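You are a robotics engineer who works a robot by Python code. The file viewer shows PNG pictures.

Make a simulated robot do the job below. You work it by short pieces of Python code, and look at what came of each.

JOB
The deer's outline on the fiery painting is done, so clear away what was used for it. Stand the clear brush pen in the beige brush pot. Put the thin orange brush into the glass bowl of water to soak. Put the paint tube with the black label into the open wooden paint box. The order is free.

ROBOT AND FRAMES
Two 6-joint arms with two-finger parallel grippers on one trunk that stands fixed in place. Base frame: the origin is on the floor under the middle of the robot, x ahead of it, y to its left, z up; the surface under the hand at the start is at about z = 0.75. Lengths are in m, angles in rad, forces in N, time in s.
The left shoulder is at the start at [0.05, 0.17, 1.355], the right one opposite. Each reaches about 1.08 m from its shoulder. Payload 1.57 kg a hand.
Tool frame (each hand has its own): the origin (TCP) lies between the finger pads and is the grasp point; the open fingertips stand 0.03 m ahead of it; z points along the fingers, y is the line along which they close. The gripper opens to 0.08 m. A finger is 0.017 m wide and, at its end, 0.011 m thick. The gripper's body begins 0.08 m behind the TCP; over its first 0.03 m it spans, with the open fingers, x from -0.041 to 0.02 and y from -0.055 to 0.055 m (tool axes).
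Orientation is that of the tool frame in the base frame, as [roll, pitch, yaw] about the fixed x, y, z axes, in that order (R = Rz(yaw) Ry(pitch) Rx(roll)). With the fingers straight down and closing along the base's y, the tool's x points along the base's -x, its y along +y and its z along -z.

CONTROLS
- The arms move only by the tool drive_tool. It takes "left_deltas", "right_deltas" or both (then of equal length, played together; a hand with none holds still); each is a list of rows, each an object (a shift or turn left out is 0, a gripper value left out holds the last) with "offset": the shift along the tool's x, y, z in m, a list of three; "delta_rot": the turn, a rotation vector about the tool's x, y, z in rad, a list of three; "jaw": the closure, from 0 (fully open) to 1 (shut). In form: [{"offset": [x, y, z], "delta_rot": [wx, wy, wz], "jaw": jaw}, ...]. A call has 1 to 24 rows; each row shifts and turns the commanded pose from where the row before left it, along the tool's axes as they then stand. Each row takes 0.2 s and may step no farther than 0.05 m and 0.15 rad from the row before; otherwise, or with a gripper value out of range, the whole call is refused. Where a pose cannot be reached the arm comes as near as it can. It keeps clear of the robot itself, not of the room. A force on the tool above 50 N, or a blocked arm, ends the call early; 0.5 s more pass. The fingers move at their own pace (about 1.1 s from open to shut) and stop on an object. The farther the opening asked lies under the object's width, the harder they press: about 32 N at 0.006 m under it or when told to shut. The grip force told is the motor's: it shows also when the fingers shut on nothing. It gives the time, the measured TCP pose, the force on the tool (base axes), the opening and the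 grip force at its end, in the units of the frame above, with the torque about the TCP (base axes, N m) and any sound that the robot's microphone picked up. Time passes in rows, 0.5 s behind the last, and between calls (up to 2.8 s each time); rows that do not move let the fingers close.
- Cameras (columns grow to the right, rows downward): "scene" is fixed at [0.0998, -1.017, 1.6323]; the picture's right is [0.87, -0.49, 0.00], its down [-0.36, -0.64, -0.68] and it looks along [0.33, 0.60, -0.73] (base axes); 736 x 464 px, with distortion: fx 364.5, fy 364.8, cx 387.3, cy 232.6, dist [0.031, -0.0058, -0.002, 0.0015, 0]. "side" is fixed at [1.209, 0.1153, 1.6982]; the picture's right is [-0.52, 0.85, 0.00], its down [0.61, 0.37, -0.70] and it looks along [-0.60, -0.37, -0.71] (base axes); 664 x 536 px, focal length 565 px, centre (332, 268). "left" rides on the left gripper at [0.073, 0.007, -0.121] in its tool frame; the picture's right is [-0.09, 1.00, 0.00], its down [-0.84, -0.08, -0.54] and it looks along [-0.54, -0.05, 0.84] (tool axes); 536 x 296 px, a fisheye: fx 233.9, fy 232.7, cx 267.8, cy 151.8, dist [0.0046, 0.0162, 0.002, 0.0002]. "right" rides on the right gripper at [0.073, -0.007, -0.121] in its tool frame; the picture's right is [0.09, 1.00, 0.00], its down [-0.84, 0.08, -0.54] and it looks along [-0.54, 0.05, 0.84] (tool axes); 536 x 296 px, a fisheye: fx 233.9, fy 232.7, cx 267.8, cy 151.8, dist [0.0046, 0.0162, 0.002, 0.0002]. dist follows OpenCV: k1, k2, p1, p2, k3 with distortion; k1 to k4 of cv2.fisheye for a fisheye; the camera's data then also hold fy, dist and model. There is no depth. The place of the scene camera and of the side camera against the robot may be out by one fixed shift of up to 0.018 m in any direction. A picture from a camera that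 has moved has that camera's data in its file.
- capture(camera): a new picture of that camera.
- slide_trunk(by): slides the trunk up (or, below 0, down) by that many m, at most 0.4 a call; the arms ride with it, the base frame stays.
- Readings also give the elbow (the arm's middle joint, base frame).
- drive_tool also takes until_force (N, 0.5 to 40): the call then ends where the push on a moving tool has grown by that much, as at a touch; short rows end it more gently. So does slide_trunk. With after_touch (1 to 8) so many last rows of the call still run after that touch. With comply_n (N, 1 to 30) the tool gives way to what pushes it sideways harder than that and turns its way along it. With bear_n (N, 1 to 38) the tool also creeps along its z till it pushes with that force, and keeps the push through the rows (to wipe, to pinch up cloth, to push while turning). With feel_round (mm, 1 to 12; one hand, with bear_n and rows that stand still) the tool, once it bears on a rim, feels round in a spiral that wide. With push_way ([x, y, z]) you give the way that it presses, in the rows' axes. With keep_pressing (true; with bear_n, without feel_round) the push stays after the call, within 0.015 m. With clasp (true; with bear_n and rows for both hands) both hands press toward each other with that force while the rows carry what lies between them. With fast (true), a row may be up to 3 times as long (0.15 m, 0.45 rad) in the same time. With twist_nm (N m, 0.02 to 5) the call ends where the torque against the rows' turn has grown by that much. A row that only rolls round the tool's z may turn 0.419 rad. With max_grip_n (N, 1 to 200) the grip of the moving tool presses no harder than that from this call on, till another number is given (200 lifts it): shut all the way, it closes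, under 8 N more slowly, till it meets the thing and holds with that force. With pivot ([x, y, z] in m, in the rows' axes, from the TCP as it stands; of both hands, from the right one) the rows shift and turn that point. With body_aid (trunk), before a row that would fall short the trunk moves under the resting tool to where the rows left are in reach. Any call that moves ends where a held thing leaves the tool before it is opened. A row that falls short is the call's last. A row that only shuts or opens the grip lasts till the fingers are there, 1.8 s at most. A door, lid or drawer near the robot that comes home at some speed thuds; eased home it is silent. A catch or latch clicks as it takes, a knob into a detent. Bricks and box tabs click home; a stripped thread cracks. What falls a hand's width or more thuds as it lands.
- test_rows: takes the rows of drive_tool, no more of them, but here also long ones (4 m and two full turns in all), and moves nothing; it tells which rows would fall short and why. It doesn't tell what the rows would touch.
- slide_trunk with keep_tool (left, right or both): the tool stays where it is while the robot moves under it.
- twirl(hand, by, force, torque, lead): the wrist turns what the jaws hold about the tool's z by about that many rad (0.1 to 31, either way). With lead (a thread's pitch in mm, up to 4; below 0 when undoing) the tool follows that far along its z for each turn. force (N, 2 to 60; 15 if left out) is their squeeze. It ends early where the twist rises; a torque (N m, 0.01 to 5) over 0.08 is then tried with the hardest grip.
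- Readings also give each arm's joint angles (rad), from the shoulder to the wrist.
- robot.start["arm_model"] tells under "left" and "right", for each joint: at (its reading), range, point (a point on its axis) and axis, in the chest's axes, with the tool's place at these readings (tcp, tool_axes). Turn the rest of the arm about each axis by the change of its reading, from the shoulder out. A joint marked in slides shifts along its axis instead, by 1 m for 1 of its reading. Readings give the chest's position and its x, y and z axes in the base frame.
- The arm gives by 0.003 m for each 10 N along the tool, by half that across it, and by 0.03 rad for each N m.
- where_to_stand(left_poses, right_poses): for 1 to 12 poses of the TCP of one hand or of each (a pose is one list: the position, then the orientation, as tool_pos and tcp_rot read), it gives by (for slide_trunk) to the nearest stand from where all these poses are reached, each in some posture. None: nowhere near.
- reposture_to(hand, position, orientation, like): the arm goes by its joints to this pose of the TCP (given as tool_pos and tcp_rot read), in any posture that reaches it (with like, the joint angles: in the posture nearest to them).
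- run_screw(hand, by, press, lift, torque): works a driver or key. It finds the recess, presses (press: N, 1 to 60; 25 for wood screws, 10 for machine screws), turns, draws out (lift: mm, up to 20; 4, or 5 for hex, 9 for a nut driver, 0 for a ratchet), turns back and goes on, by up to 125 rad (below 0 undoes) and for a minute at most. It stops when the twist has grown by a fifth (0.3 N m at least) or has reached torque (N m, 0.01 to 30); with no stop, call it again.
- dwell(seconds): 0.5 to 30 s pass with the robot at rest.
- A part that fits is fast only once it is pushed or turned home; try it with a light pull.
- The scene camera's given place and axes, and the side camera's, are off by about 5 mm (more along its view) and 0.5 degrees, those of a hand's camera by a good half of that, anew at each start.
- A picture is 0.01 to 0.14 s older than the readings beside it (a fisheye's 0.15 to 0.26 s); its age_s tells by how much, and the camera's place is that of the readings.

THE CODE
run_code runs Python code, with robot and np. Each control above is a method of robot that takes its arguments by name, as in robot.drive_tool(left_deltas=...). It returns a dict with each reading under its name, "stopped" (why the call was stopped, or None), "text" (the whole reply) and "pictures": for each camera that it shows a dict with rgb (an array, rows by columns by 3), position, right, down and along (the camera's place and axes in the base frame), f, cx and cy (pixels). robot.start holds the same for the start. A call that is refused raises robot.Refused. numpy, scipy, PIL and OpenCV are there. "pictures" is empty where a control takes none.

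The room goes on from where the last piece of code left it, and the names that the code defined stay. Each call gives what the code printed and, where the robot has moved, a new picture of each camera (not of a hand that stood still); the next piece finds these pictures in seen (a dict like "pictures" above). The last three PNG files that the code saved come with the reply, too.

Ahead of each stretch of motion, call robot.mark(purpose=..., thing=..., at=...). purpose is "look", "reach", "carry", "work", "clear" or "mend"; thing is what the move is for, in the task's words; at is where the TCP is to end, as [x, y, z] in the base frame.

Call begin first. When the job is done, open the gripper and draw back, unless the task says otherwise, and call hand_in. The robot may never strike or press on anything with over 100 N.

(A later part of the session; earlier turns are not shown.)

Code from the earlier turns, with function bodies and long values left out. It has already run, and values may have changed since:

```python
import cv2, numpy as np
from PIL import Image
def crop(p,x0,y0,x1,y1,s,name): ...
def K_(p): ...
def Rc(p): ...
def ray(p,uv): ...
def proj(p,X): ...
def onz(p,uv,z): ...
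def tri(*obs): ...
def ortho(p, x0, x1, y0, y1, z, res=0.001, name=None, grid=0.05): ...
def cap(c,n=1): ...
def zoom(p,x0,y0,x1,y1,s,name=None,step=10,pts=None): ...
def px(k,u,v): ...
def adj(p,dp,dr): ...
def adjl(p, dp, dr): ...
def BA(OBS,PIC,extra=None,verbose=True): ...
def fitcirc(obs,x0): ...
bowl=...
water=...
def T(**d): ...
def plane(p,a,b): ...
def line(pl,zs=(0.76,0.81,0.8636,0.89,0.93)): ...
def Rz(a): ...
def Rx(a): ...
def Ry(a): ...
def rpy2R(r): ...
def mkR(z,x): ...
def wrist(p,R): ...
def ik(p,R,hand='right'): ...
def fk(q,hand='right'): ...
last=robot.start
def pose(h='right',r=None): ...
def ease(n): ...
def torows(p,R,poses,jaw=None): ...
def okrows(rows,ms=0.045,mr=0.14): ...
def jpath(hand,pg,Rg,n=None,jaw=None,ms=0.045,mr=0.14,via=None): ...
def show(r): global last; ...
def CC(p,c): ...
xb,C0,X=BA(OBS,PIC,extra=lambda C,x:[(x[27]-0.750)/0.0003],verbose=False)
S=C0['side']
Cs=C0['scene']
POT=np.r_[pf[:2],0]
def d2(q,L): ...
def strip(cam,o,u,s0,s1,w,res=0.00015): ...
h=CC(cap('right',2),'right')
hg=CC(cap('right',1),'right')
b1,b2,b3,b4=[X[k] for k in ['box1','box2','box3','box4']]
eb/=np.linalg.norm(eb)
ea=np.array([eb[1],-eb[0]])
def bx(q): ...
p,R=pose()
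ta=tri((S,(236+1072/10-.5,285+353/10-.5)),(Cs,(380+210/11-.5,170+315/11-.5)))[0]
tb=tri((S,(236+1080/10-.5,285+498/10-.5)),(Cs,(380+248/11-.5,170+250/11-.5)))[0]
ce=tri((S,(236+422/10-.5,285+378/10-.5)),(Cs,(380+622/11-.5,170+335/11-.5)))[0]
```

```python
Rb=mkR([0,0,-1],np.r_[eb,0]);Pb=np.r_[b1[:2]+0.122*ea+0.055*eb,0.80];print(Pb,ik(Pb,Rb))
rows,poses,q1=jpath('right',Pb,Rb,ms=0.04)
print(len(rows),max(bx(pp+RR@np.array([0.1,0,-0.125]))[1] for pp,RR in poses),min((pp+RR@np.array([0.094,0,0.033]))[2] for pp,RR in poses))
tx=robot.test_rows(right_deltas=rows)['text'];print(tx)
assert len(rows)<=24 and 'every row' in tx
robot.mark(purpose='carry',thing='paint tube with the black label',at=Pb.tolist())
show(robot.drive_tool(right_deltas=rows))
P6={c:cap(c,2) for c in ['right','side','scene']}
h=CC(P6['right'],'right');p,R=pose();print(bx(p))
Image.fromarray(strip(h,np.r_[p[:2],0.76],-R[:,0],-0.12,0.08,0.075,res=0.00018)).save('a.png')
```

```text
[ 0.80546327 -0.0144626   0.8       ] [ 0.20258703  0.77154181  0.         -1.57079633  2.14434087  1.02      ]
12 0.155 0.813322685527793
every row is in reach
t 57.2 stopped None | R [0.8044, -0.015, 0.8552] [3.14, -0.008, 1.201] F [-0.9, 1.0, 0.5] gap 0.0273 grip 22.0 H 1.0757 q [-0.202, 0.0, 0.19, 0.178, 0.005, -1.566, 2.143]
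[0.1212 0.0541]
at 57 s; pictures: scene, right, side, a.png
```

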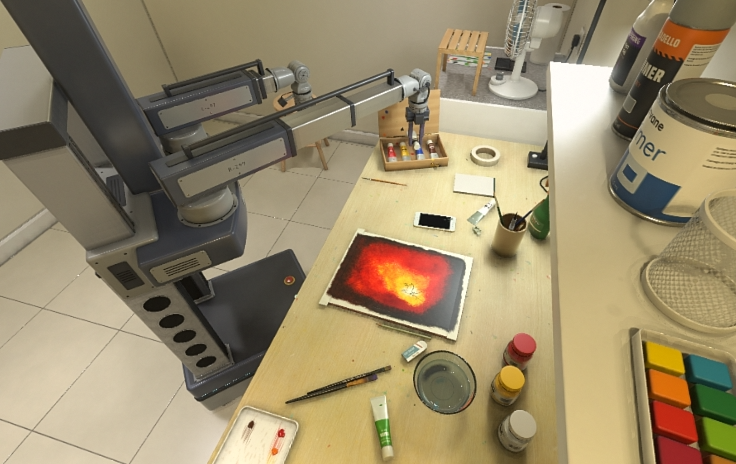

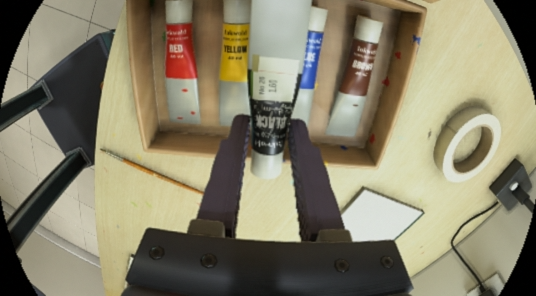

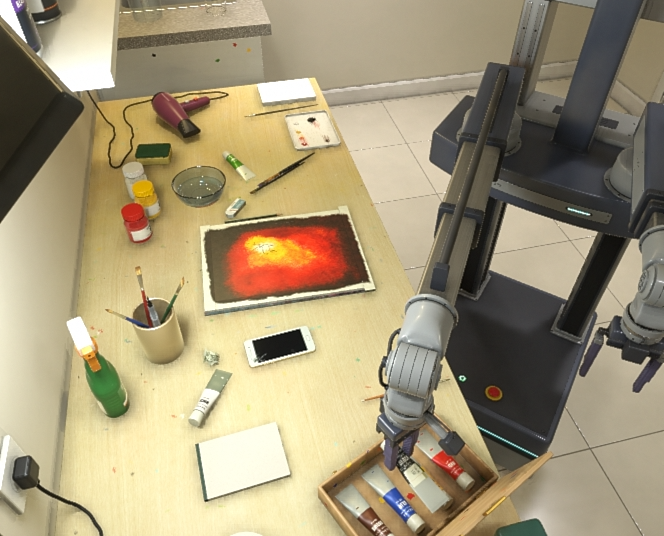

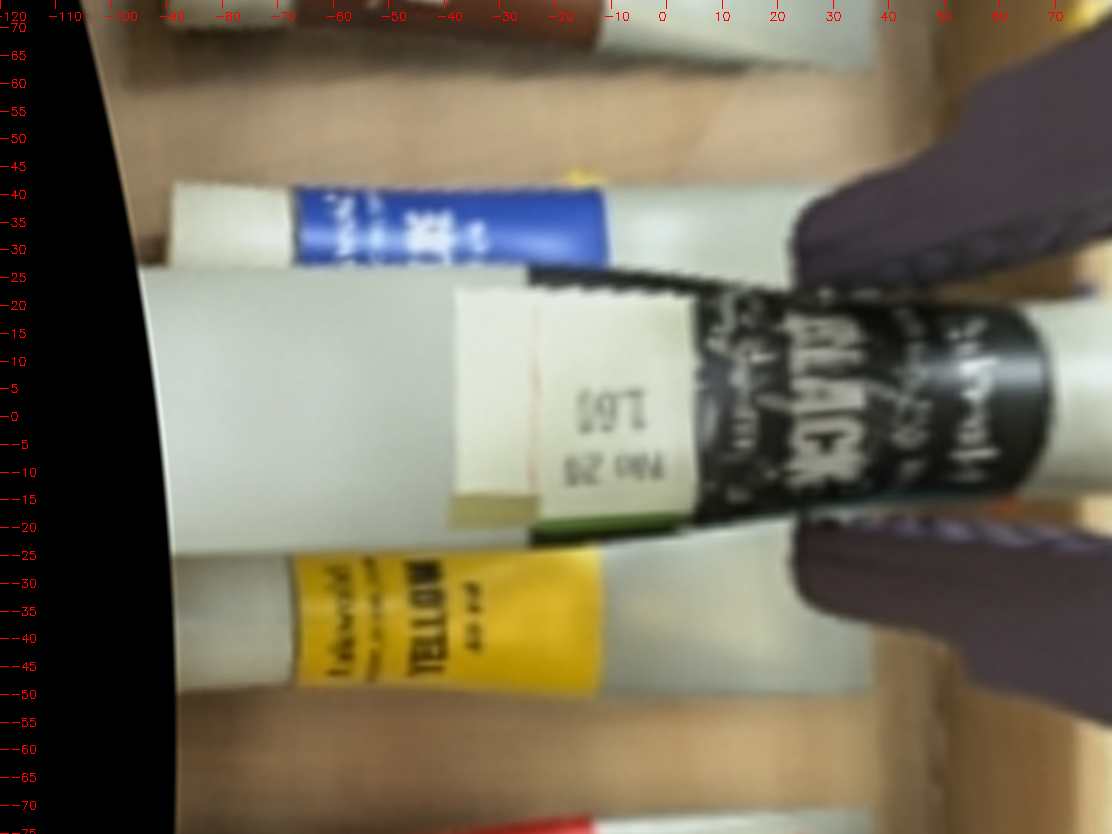

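```python
show(robot.slide_trunk(by=float(0.7975-last['right_tool_pos'][2]),until_force=1.5))
P6={c:cap(c,2) for c in ['right','side']}
zoom(P6['right'],150,0,390,210,5,'a.png',20)
zoom(P6['side'],310,390,560,536,5,'b.png',20)
```

```text
t 61.4 stopped the force on the tool changed by as much as was asked; the commanded pose is now the measured one | R [0.8051, -0.0143, 0.7988] [3.14, -0.008, 1.201] F [-0.7, -0.4, 0.7] gap 0.0273 grip 21.4 H 1.0198 q [-0.202, 0.0, 0.19, 0.18, 0.005, -1.566, 2.142]
at 61 s; pictures: scene, right, left, side, a.png, b.png
```

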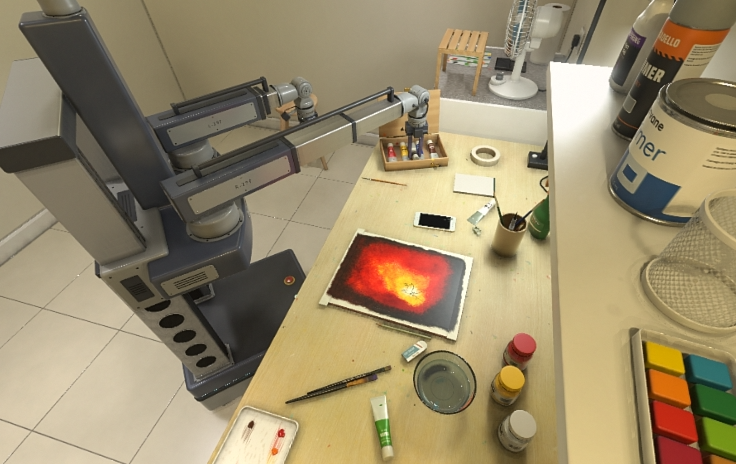

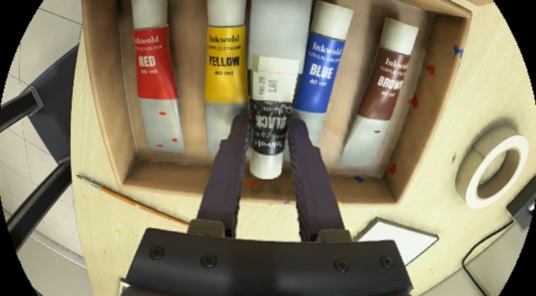

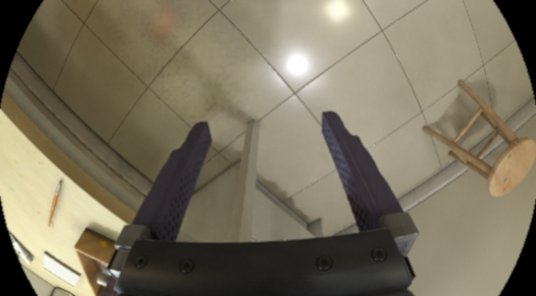

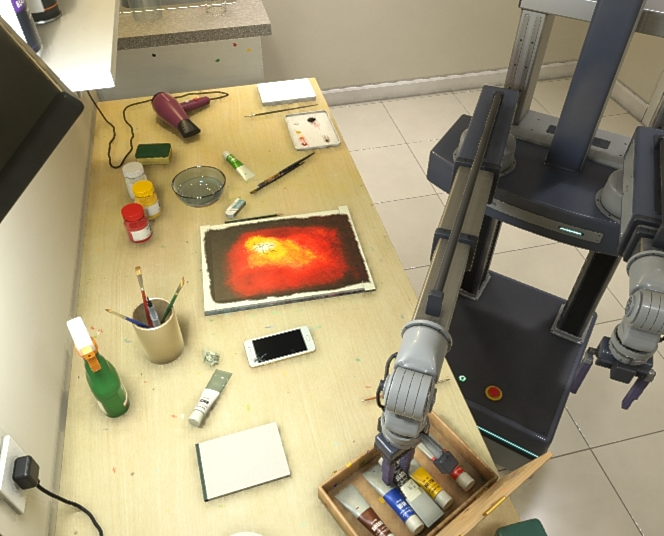

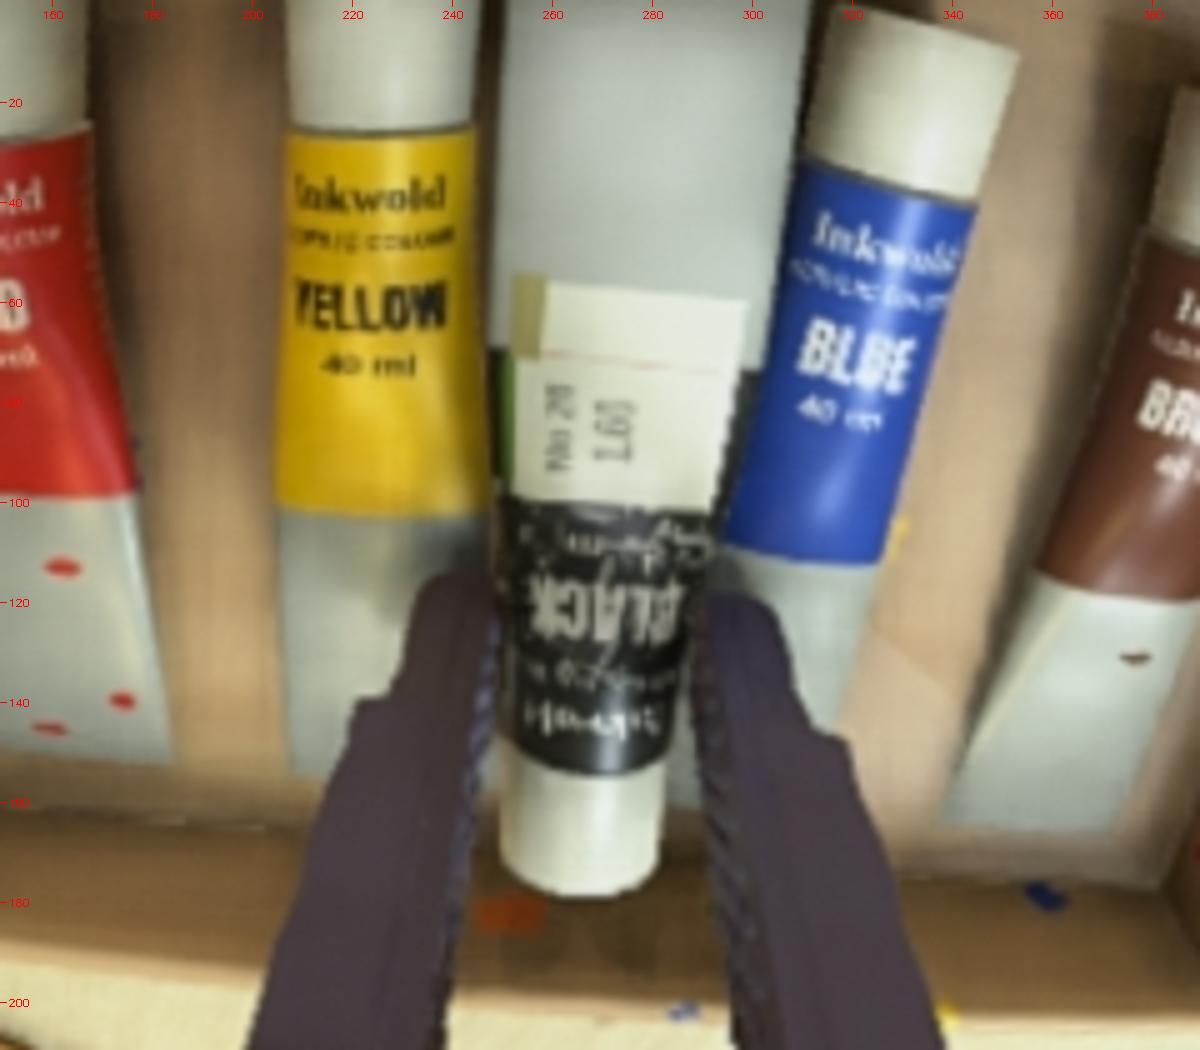

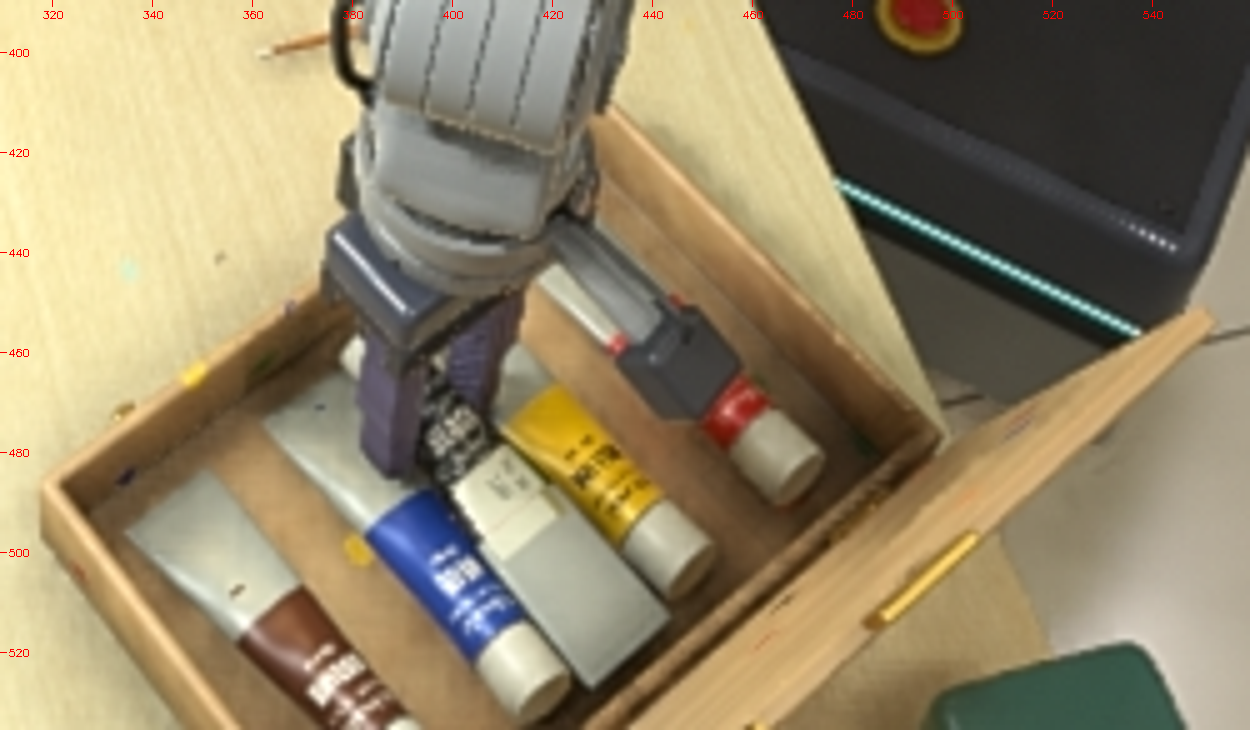

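```python
robot.mark(purpose='clear',thing='paint tube with the black label',at=[0.805,-0.014,0.85])
show(robot.drive_tool(right_deltas=[{'jaw':0.56}],max_grip_n=200))
show(robot.slide_trunk(by=0.05))
P7={c:cap(c,2) for c in ['right','side']}
zoom(P7['right'],120,0,440,210,4,'b.png',20)
be,bt,bj=X['br_end'],X['br_tip'],X['br_j'];print(be,bt,bj)
ub=(bt-be);ub[2]=0;Lb_=np.linalg.norm(ub);ub/=Lb_
Gb=bt-0.080*ub
Rbr=mkR([0,0,-1],ub);Pbr=np.r_[Gb[:2],0.7802];print(Lb_,Pbr,ik(Pbr,Rbr))
rows,poses,q1=jpath('right',Pbr,Rbr,jaw=0.74)
print(len(rows),max(bx(pp+RR@np.array([0.1,0,-0.125]))[1] for pp,RR in poses))
tx=robot.test_rows(right_deltas=rows)['text'];print(tx)
assert len(rows)<=24 and 'every row' in tx
robot.mark(purpose='reach',thing='thin orange brush',at=Pbr.tolist())
show(robot.drive_tool(right_deltas=rows))
P8={c:cap(c,3) for c in ['right','side']}
h=CC(P8['right'],'right');p,R=pose()
Image.fromarray(strip(h,np.r_[p[:2],0.753],-R[:,0],-0.10,0.11,0.03,res=0.00016)).save('a.png')
zoom(P8['side'],310,390,560,536,5,'c.png',20)
```

```text
t 62.2 stopped None | R [0.8046, -0.0142, 0.7988] [3.139, -0.008, 1.201] F [0.6, -0.6, 0.0] gap 0.0353 grip 0.2 H 1.0198 q [-0.202, 0.0, 0.19, 0.178, 0.003, -1.564, 2.143]
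t 63.3 stopped None | R [0.8052, -0.0137, 0.8507] [3.14, -0.008, 1.201] F [0.3, 0.5, 0.4] gap 0.0353 grip 0.1 H 1.0704 q [-0.202, 0.0, 0.19, 0.18, 0.005, -1.566, 2.142]
[ 0.70193696 -0.13919559  0.74963538] [ 0.57311993 -0.01514478  0.75389279] [ 0.59829073 -0.04095426  0.75243749]
0.17883632479160352 [ 0.63074448 -0.07063723  0.7802    ] [ 0.16886719  0.58942864  0.         -1.57079633  0.93541894  1.0002    ]
12 0.1524
every row is in reach
t 66.1 stopped None | R [0.6305, -0.0708, 0.8502] [-3.14, 0.002, 2.378] F [-0.4, 0.4, 0.7] gap 0.0204 grip 0.1 H 1.0712 q [-0.169, 0.0, 0.099, 0.089, -0.003, -1.571, 0.934]
at 66 s; pictures: scene, right, left, side, b.png, a.png, c.png
```

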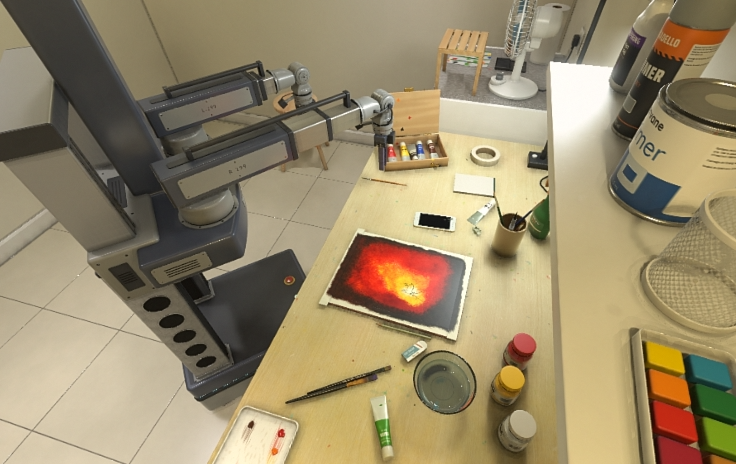

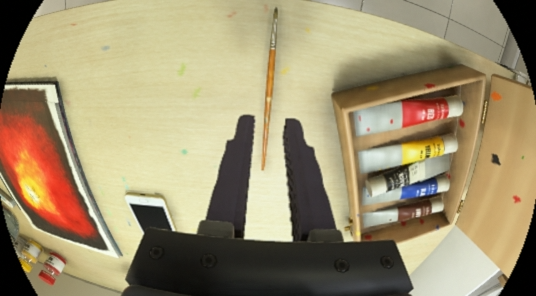

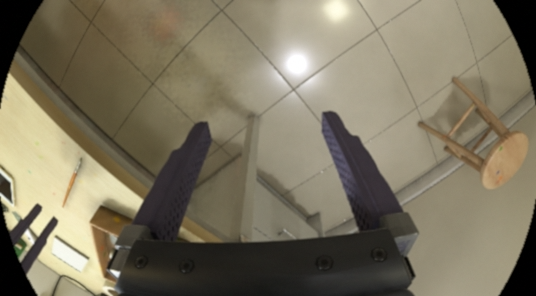

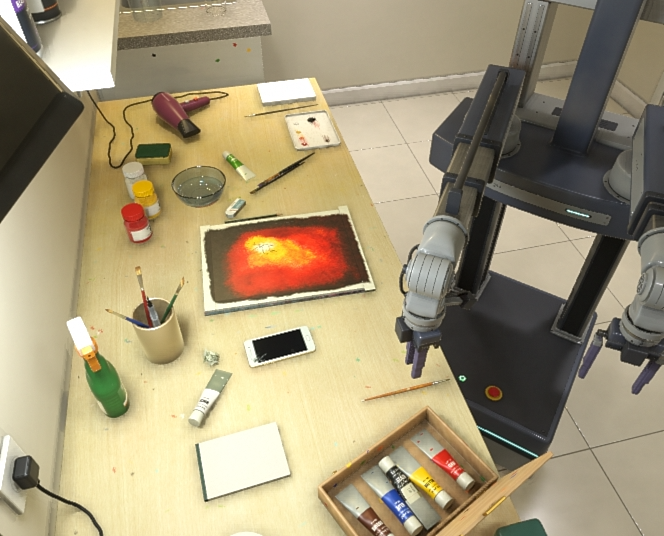

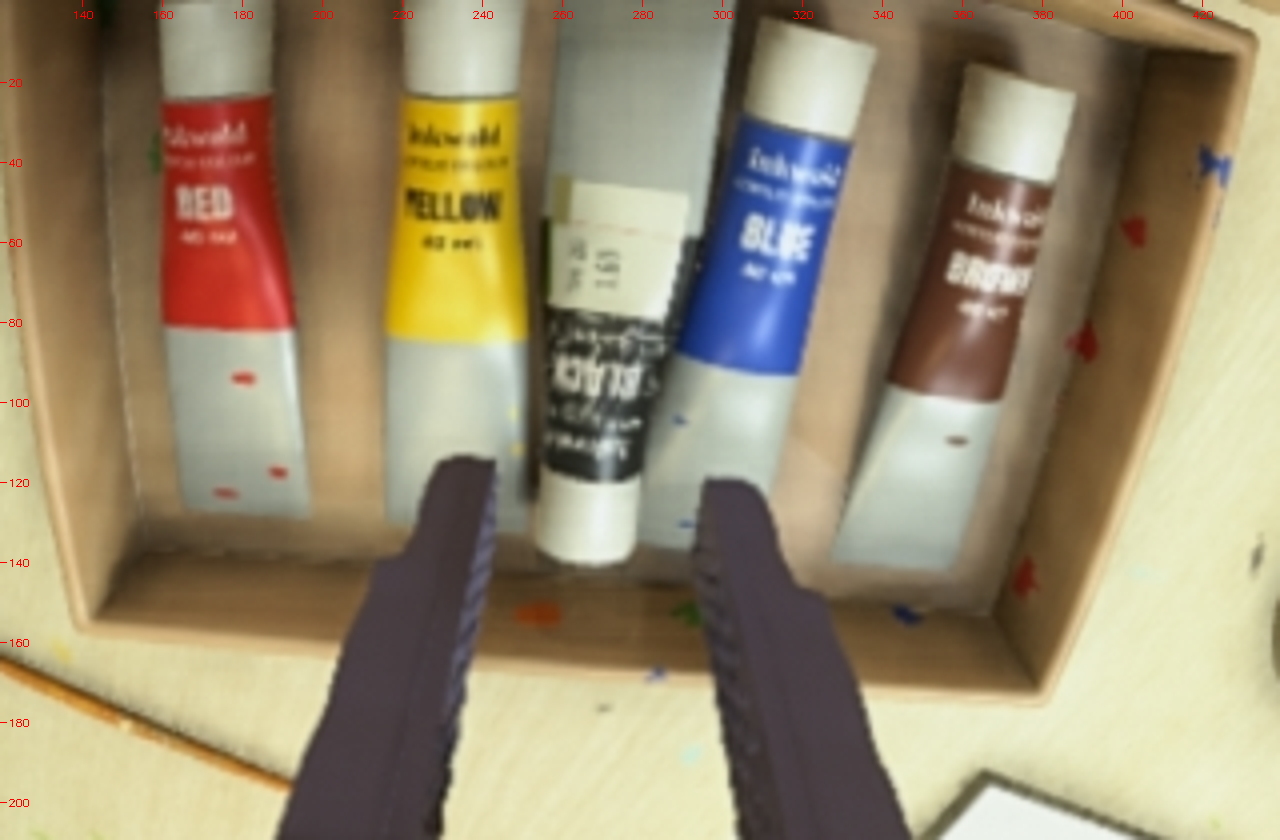

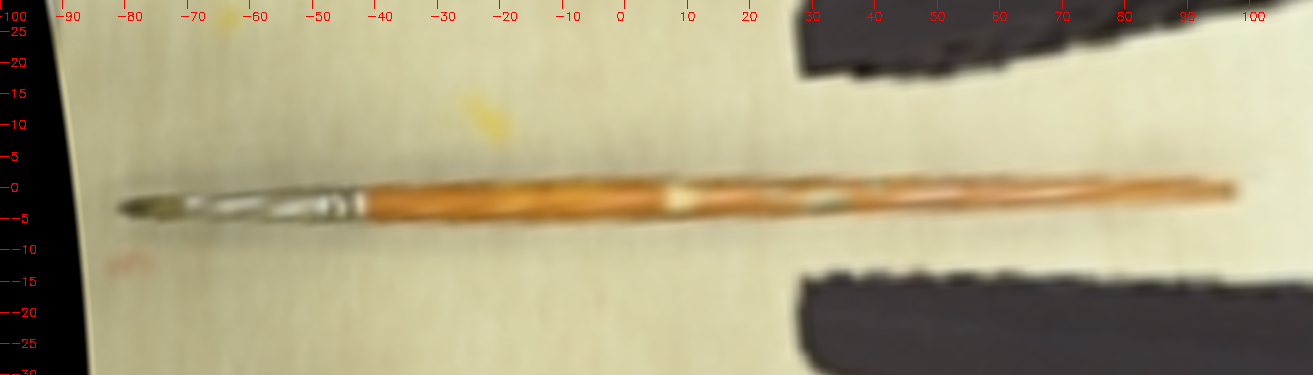

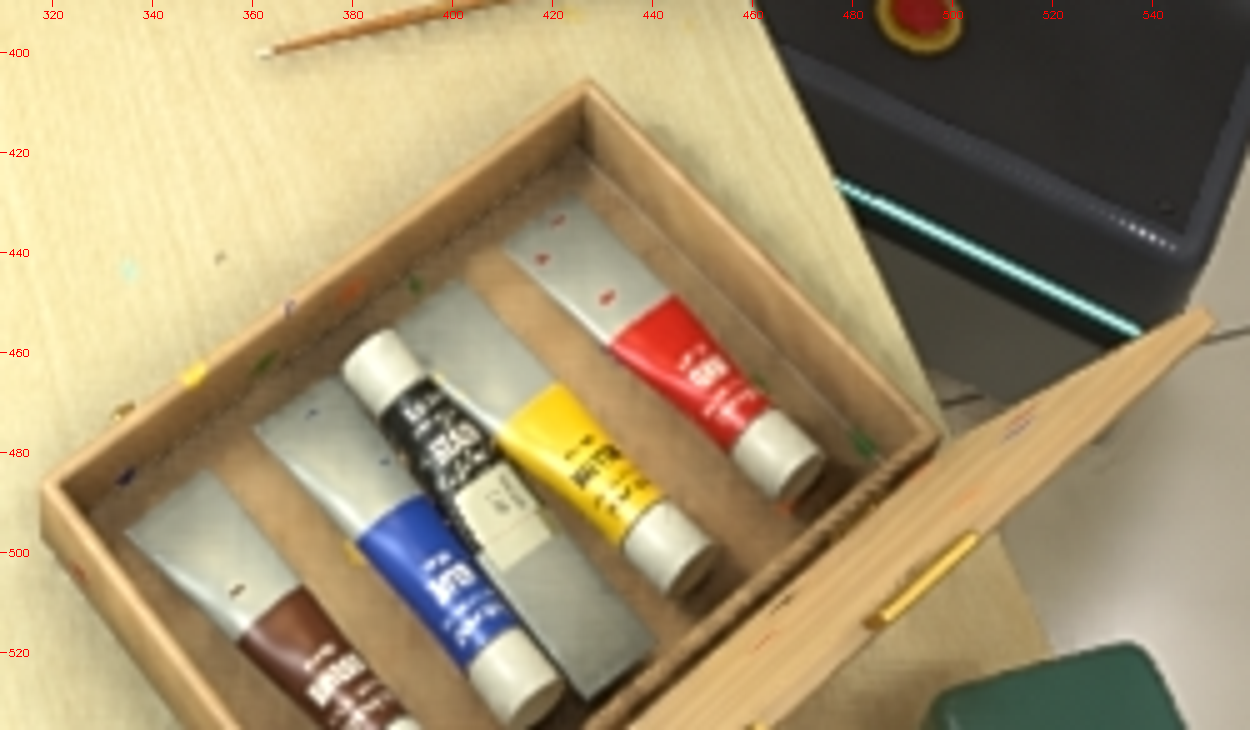

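```python
show(robot.slide_trunk(by=float(0.7795-last['right_tool_pos'][2]),until_force=1.5))
h=CC(cap('right',2),'right');zoom(h,190,0,350,220,5,'a.png',20)
```

```text
t 71.2 stopped the force on the tool changed by as much as was asked; the commanded pose is now the measured one | R [0.6309, -0.0713, 0.7797] [3.139, 0.002, 2.376] F [0.0, -0.1, 2.4] gap 0.0204 grip 0.1 H 1.0004 q [-0.169, 0.0, 0.099, 0.089, -0.002, -1.571, 0.934]
at 71 s; pictures: scene, right, left, side, a.png
```

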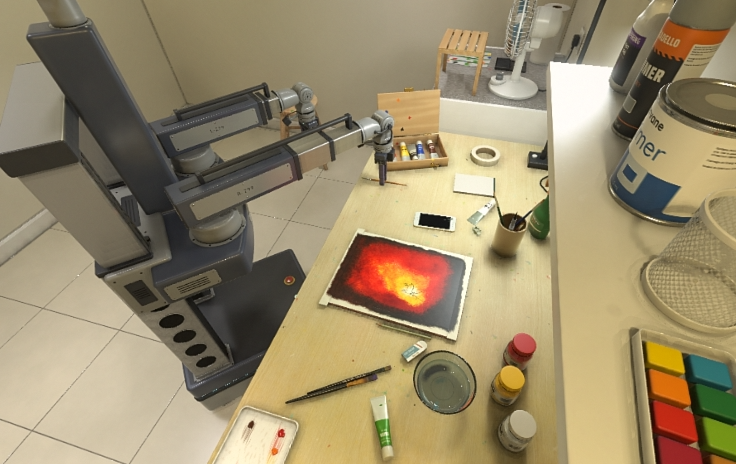

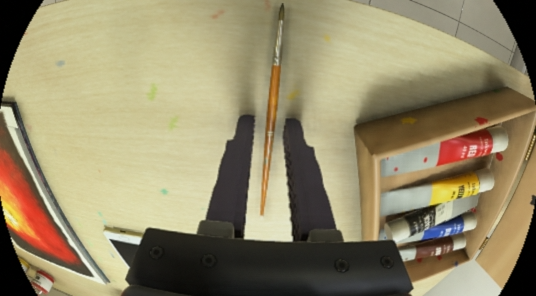

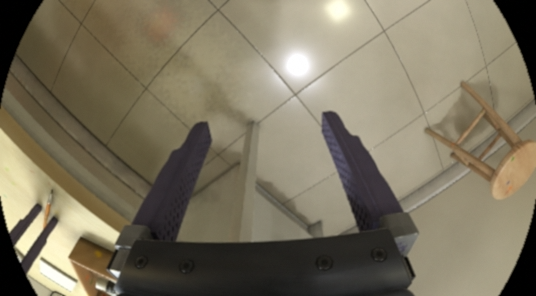

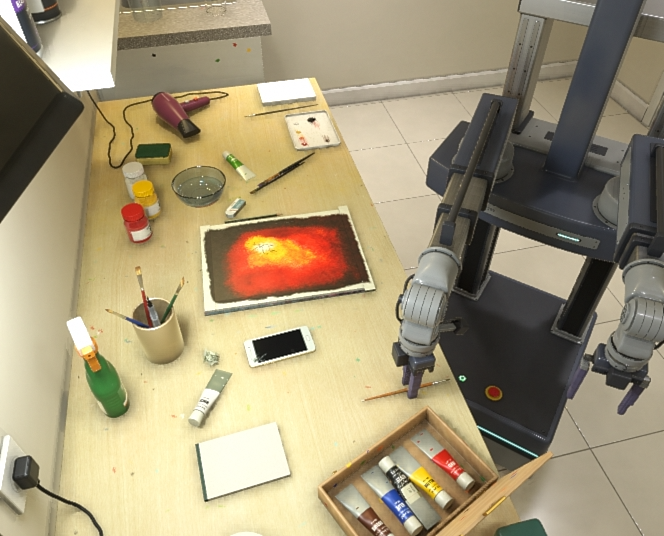

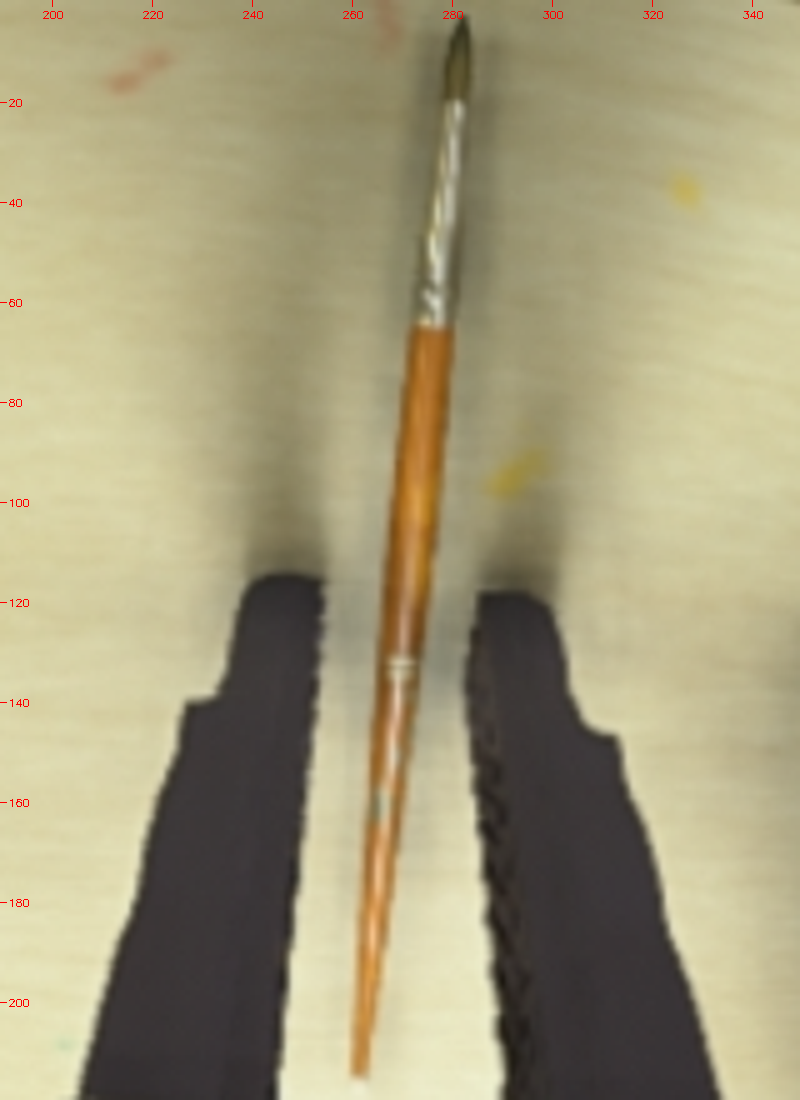

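```python
show(robot.drive_tool(right_deltas=[{'jaw':1.0}]))
Pg,Rg=pose()
hg=CC(cap('right',1),'right')
if 0.002<last['right_finger_gap']<0.009:
    robot.mark(purpose='carry',thing='thin orange brush',at=[0.38,-0.82,0.82])
    show(robot.slide_trunk(by=0.085))
    P2={c:cap(c,2) for c in ['right','side','scene']}
    Image.fromarray(np.hstack([zoom(hg,210,0,330,220,5,None,20),zoom(P2['right'],210,0,330,220,5,None,20)])).save('a.png')
bf,e=fitcirc(bowl,[.38,-.8,.8,.07]);print('rim',bf,e);print('water',fitcirc(water,[.38,-.8,.78,.06]))
zoom(P2['side'],160,155,240,215,14,'b.png',10)
```

```text
t 72.2 stopped None | R [0.6311, -0.071, 0.7797] [3.141, 0.002, 2.376] F [0.6, -0.7, -0.1] gap 0.0053 grip 32.0 H 1.0005 q [-0.169, 0.0, 0.099, 0.089, -0.002, -1.571, 0.935]
t 73.8 stopped None | R [0.6322, -0.0723, 0.8636] [3.141, 0.002, 2.376] F [-0.3, 0.5, 0.6] gap 0.0053 grip 32.3 H 1.0855 q [-0.169, 0.0, 0.099, 0.089, -0.002, -1.571, 0.934]
rim [ 0.3852 -0.8099  0.8048  0.0686] 0.0036
water (array([ 0.3872, -0.8103,  0.7804,  0.0589]), np.float64(0.0038))
at 74 s; pictures: scene, right, left, side, a.png, b.png
```

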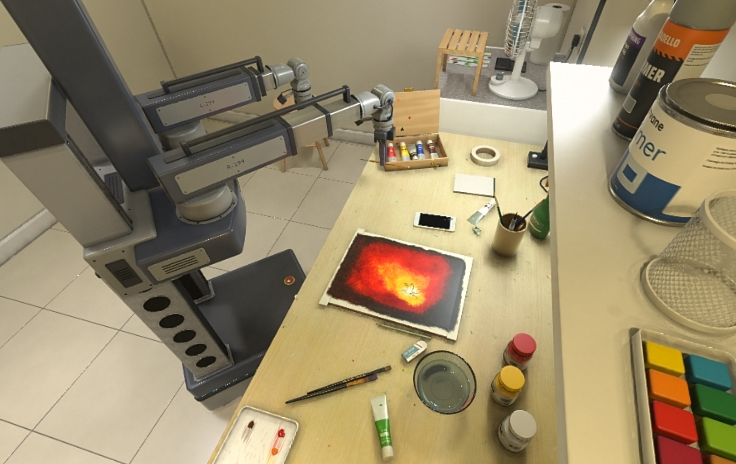

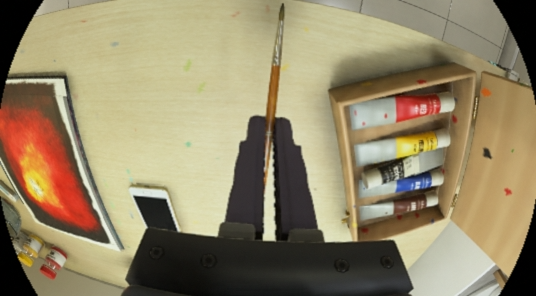

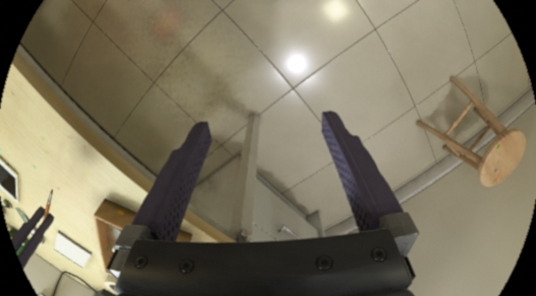

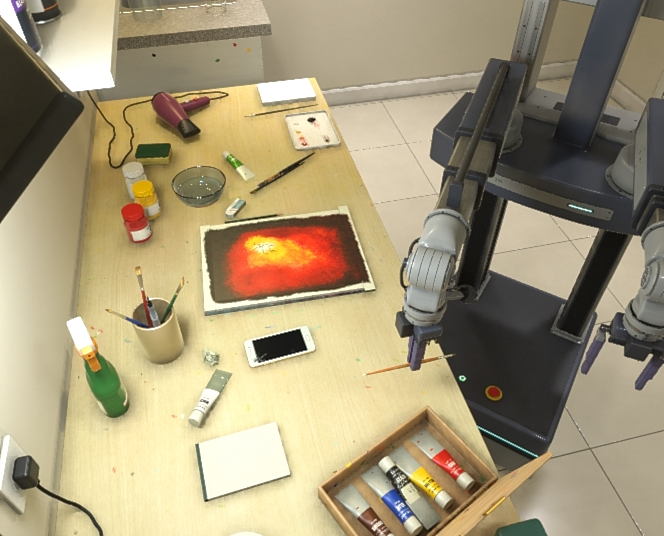

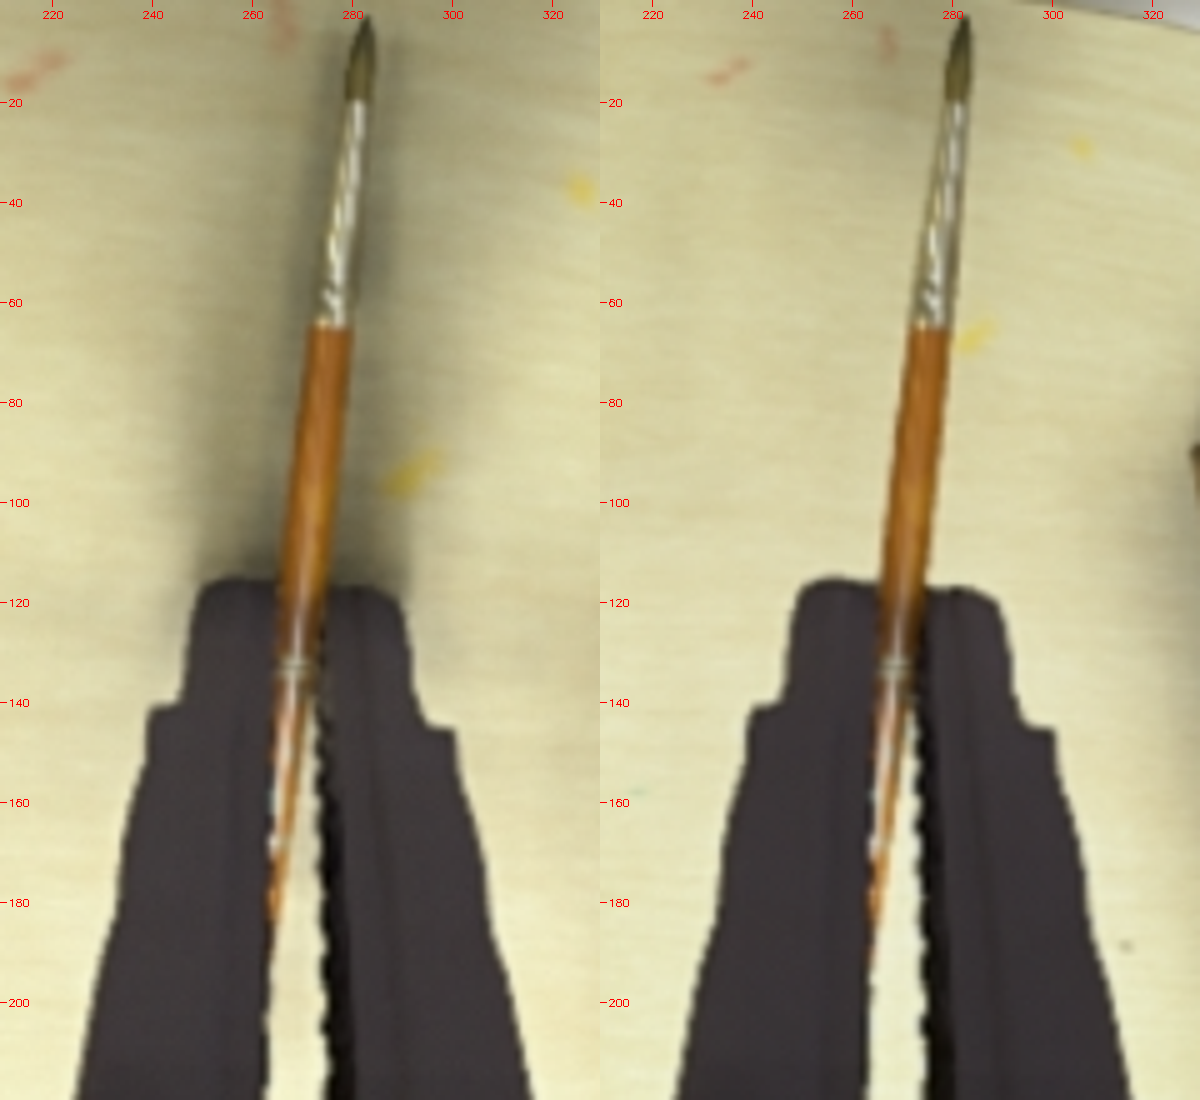

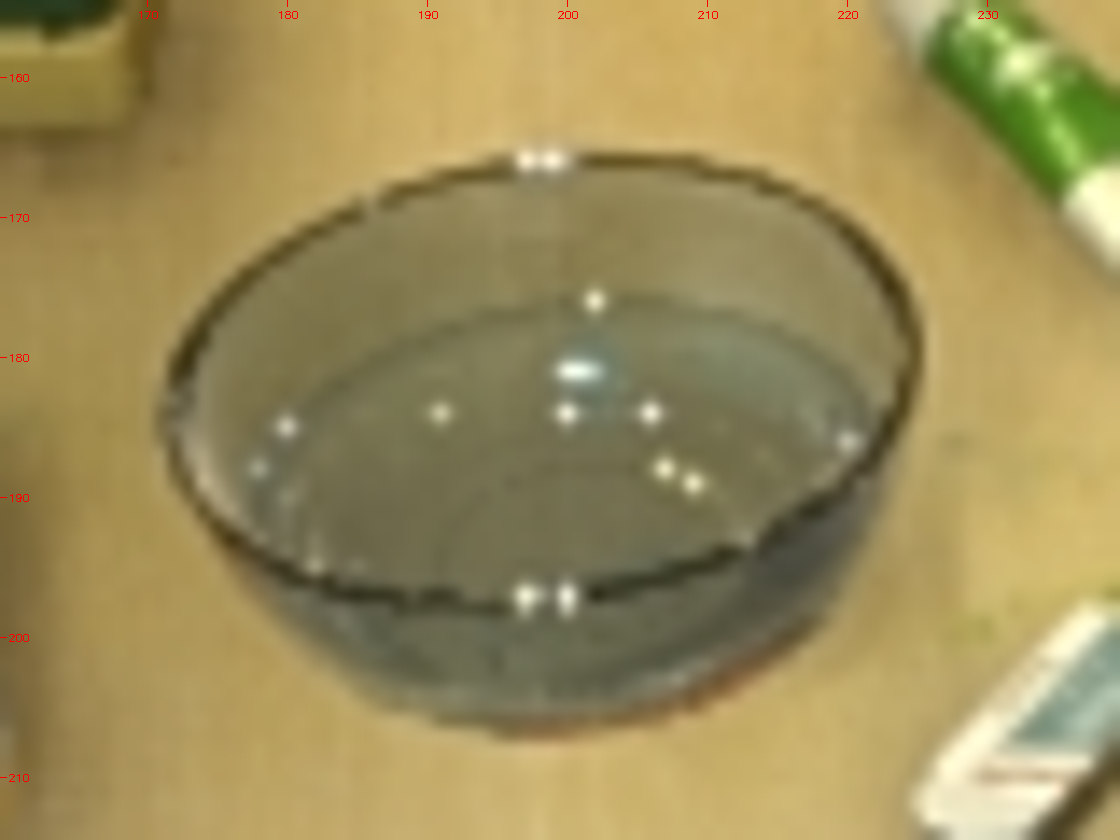

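```python
BW=np.array([0.386,-0.810,0]);az=np.radians(60);sl=np.radians(28)
uh=np.array([np.cos(az),np.sin(az),0]);xt=np.cos(sl)*uh-np.sin(sl)*np.array([0,0,1])
Rw=mkR(-np.cos(sl)*np.array([0,0,1])-np.sin(sl)*uh,xt)
tip_t=np.array([0.081,0,0.0268]);end_t=np.array([-0.098,0,0.0278])
TIP=BW+0.030*uh+[0,0,0.760];Pw=TIP-Rw@tip_t;print(Pw,ik(Pw,Rw))
rows,poses,q1=jpath('right',Pw,Rw,ms=0.049,via=[0,-0.04,0,0,0,0])
print(len(rows))
print('pot',min(np.linalg.norm((pp+RR@end_t-POT)[:2]) for pp,RR in poses),'red jar',min(np.linalg.norm((pp+RR@end_t)[:2]-[0.55,-0.83]) for pp,RR in poses))
for pp,RR in poses[::2]: print((pp+RR@tip_t).round(3),(pp+RR@end_t).round(3))
print('jars',tri((S,(132,211)),(Cs,(524,343))),tri((S,(142.5,187)),(Cs,(511,377))),tri((S,(133,168.5)),(Cs,(522,423))))
if len(rows)<=24: print(robot.test_rows(right_deltas=rows)['text'])
```

```text
[ 0.37153154 -0.83506011  0.82169019] [-0.99548445  0.68641026 -0.44230573 -1.35573624  1.14744036  1.01593866]
25
pot 0.17357625953704442 red jar 0.09449777389314204
[ 0.575 -0.019  0.836] [ 0.703 -0.144  0.836]
[ 0.581 -0.043  0.835] [ 0.703 -0.174  0.838]
[ 0.591 -0.093  0.833] [ 0.701 -0.234  0.841]
[ 0.601 -0.167  0.83 ] [ 0.69  -0.321  0.847]
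[ 0.604 -0.247  0.827] [ 0.67  -0.412  0.854]
[ 0.599 -0.33   0.825] [ 0.641 -0.501  0.861]
[ 0.585 -0.414  0.824] [ 0.602 -0.587  0.869]
[ 0.562 -0.499  0.824] [ 0.554 -0.669  0.878]
[ 0.529 -0.584  0.824] [ 0.498 -0.749  0.887]
[ 0.485 -0.667  0.825] [ 0.432 -0.823  0.896]
[ 0.441 -0.733  0.826] [ 0.373 -0.879  0.904]
[ 0.411 -0.771  0.827] [ 0.335 -0.911  0.909]
[ 0.401 -0.784  0.828] [ 0.322 -0.921  0.911]
jars (array([ 0.586 , -0.8368,  0.8336]), [0.0004, 0.0004]) (array([ 0.5054, -0.8817,  0.8346]), [0.0001, 0.0001]) (array([ 0.461 , -0.9604,  0.8344]), [0.0006, 0.0006])
at 74 s; pictures: none, as the robot has not moved
```

```python
def ease(n,a=0.21):
    t=np.arange(1,n+1)/n
    if n<4: return t
    v=1/(1-a)
    return np.where(t<a,v*t*t/(2*a),np.where(t>1-a,1-v*(1-t)**2/(2*a),v*(t-a/2)))
rows,poses,q1=jpath('right',Pw,Rw,n=24,via=[0,-0.04,0,0,0,0])
print(max(np.linalg.norm(r['offset']) for r in rows))
tx=robot.test_rows(right_deltas=rows)['text'];print(tx)
assert okrows(rows,0.0499) and 'every row' in tx
robot.mark(purpose='carry',thing='thin orange brush',at=Pw.tolist())
show(robot.drive_tool(right_deltas=rows))
P9={c:cap(c,3) for c in ['right','side','scene']}
h=CC(P9['right'],'right');p,R=pose()
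th=np.linspace(0,2*np.pi,25)
rim=np.c_[BW[0]+0.0686*np.cos(th),BW[1]+0.0686*np.sin(th),np.full(25,0.805)]
zoom(h,150,0,400,230,4.5,'a.png',20,pts=proj(h,np.vstack([rim,TIP,p+R@tip_t])))
zoom(P9['side'],150,110,270,220,9,'b.png',10,pts=proj(S,[p+R@tip_t,p+R@end_t]))
```

```text
0.04758963842596415
every row is in reach
t 79.0 stopped None | R [0.3705, -0.8347, 0.8912] [3.141, 0.492, 1.046] F [-0.9, -0.1, -0.6] gap 0.0053 grip 32.0 H 1.0863 q [0.997, 0.0, 0.147, 0.138, -0.447, -1.354, 1.15]
at 79 s; pictures: scene, right, side, a.png, b.png
```

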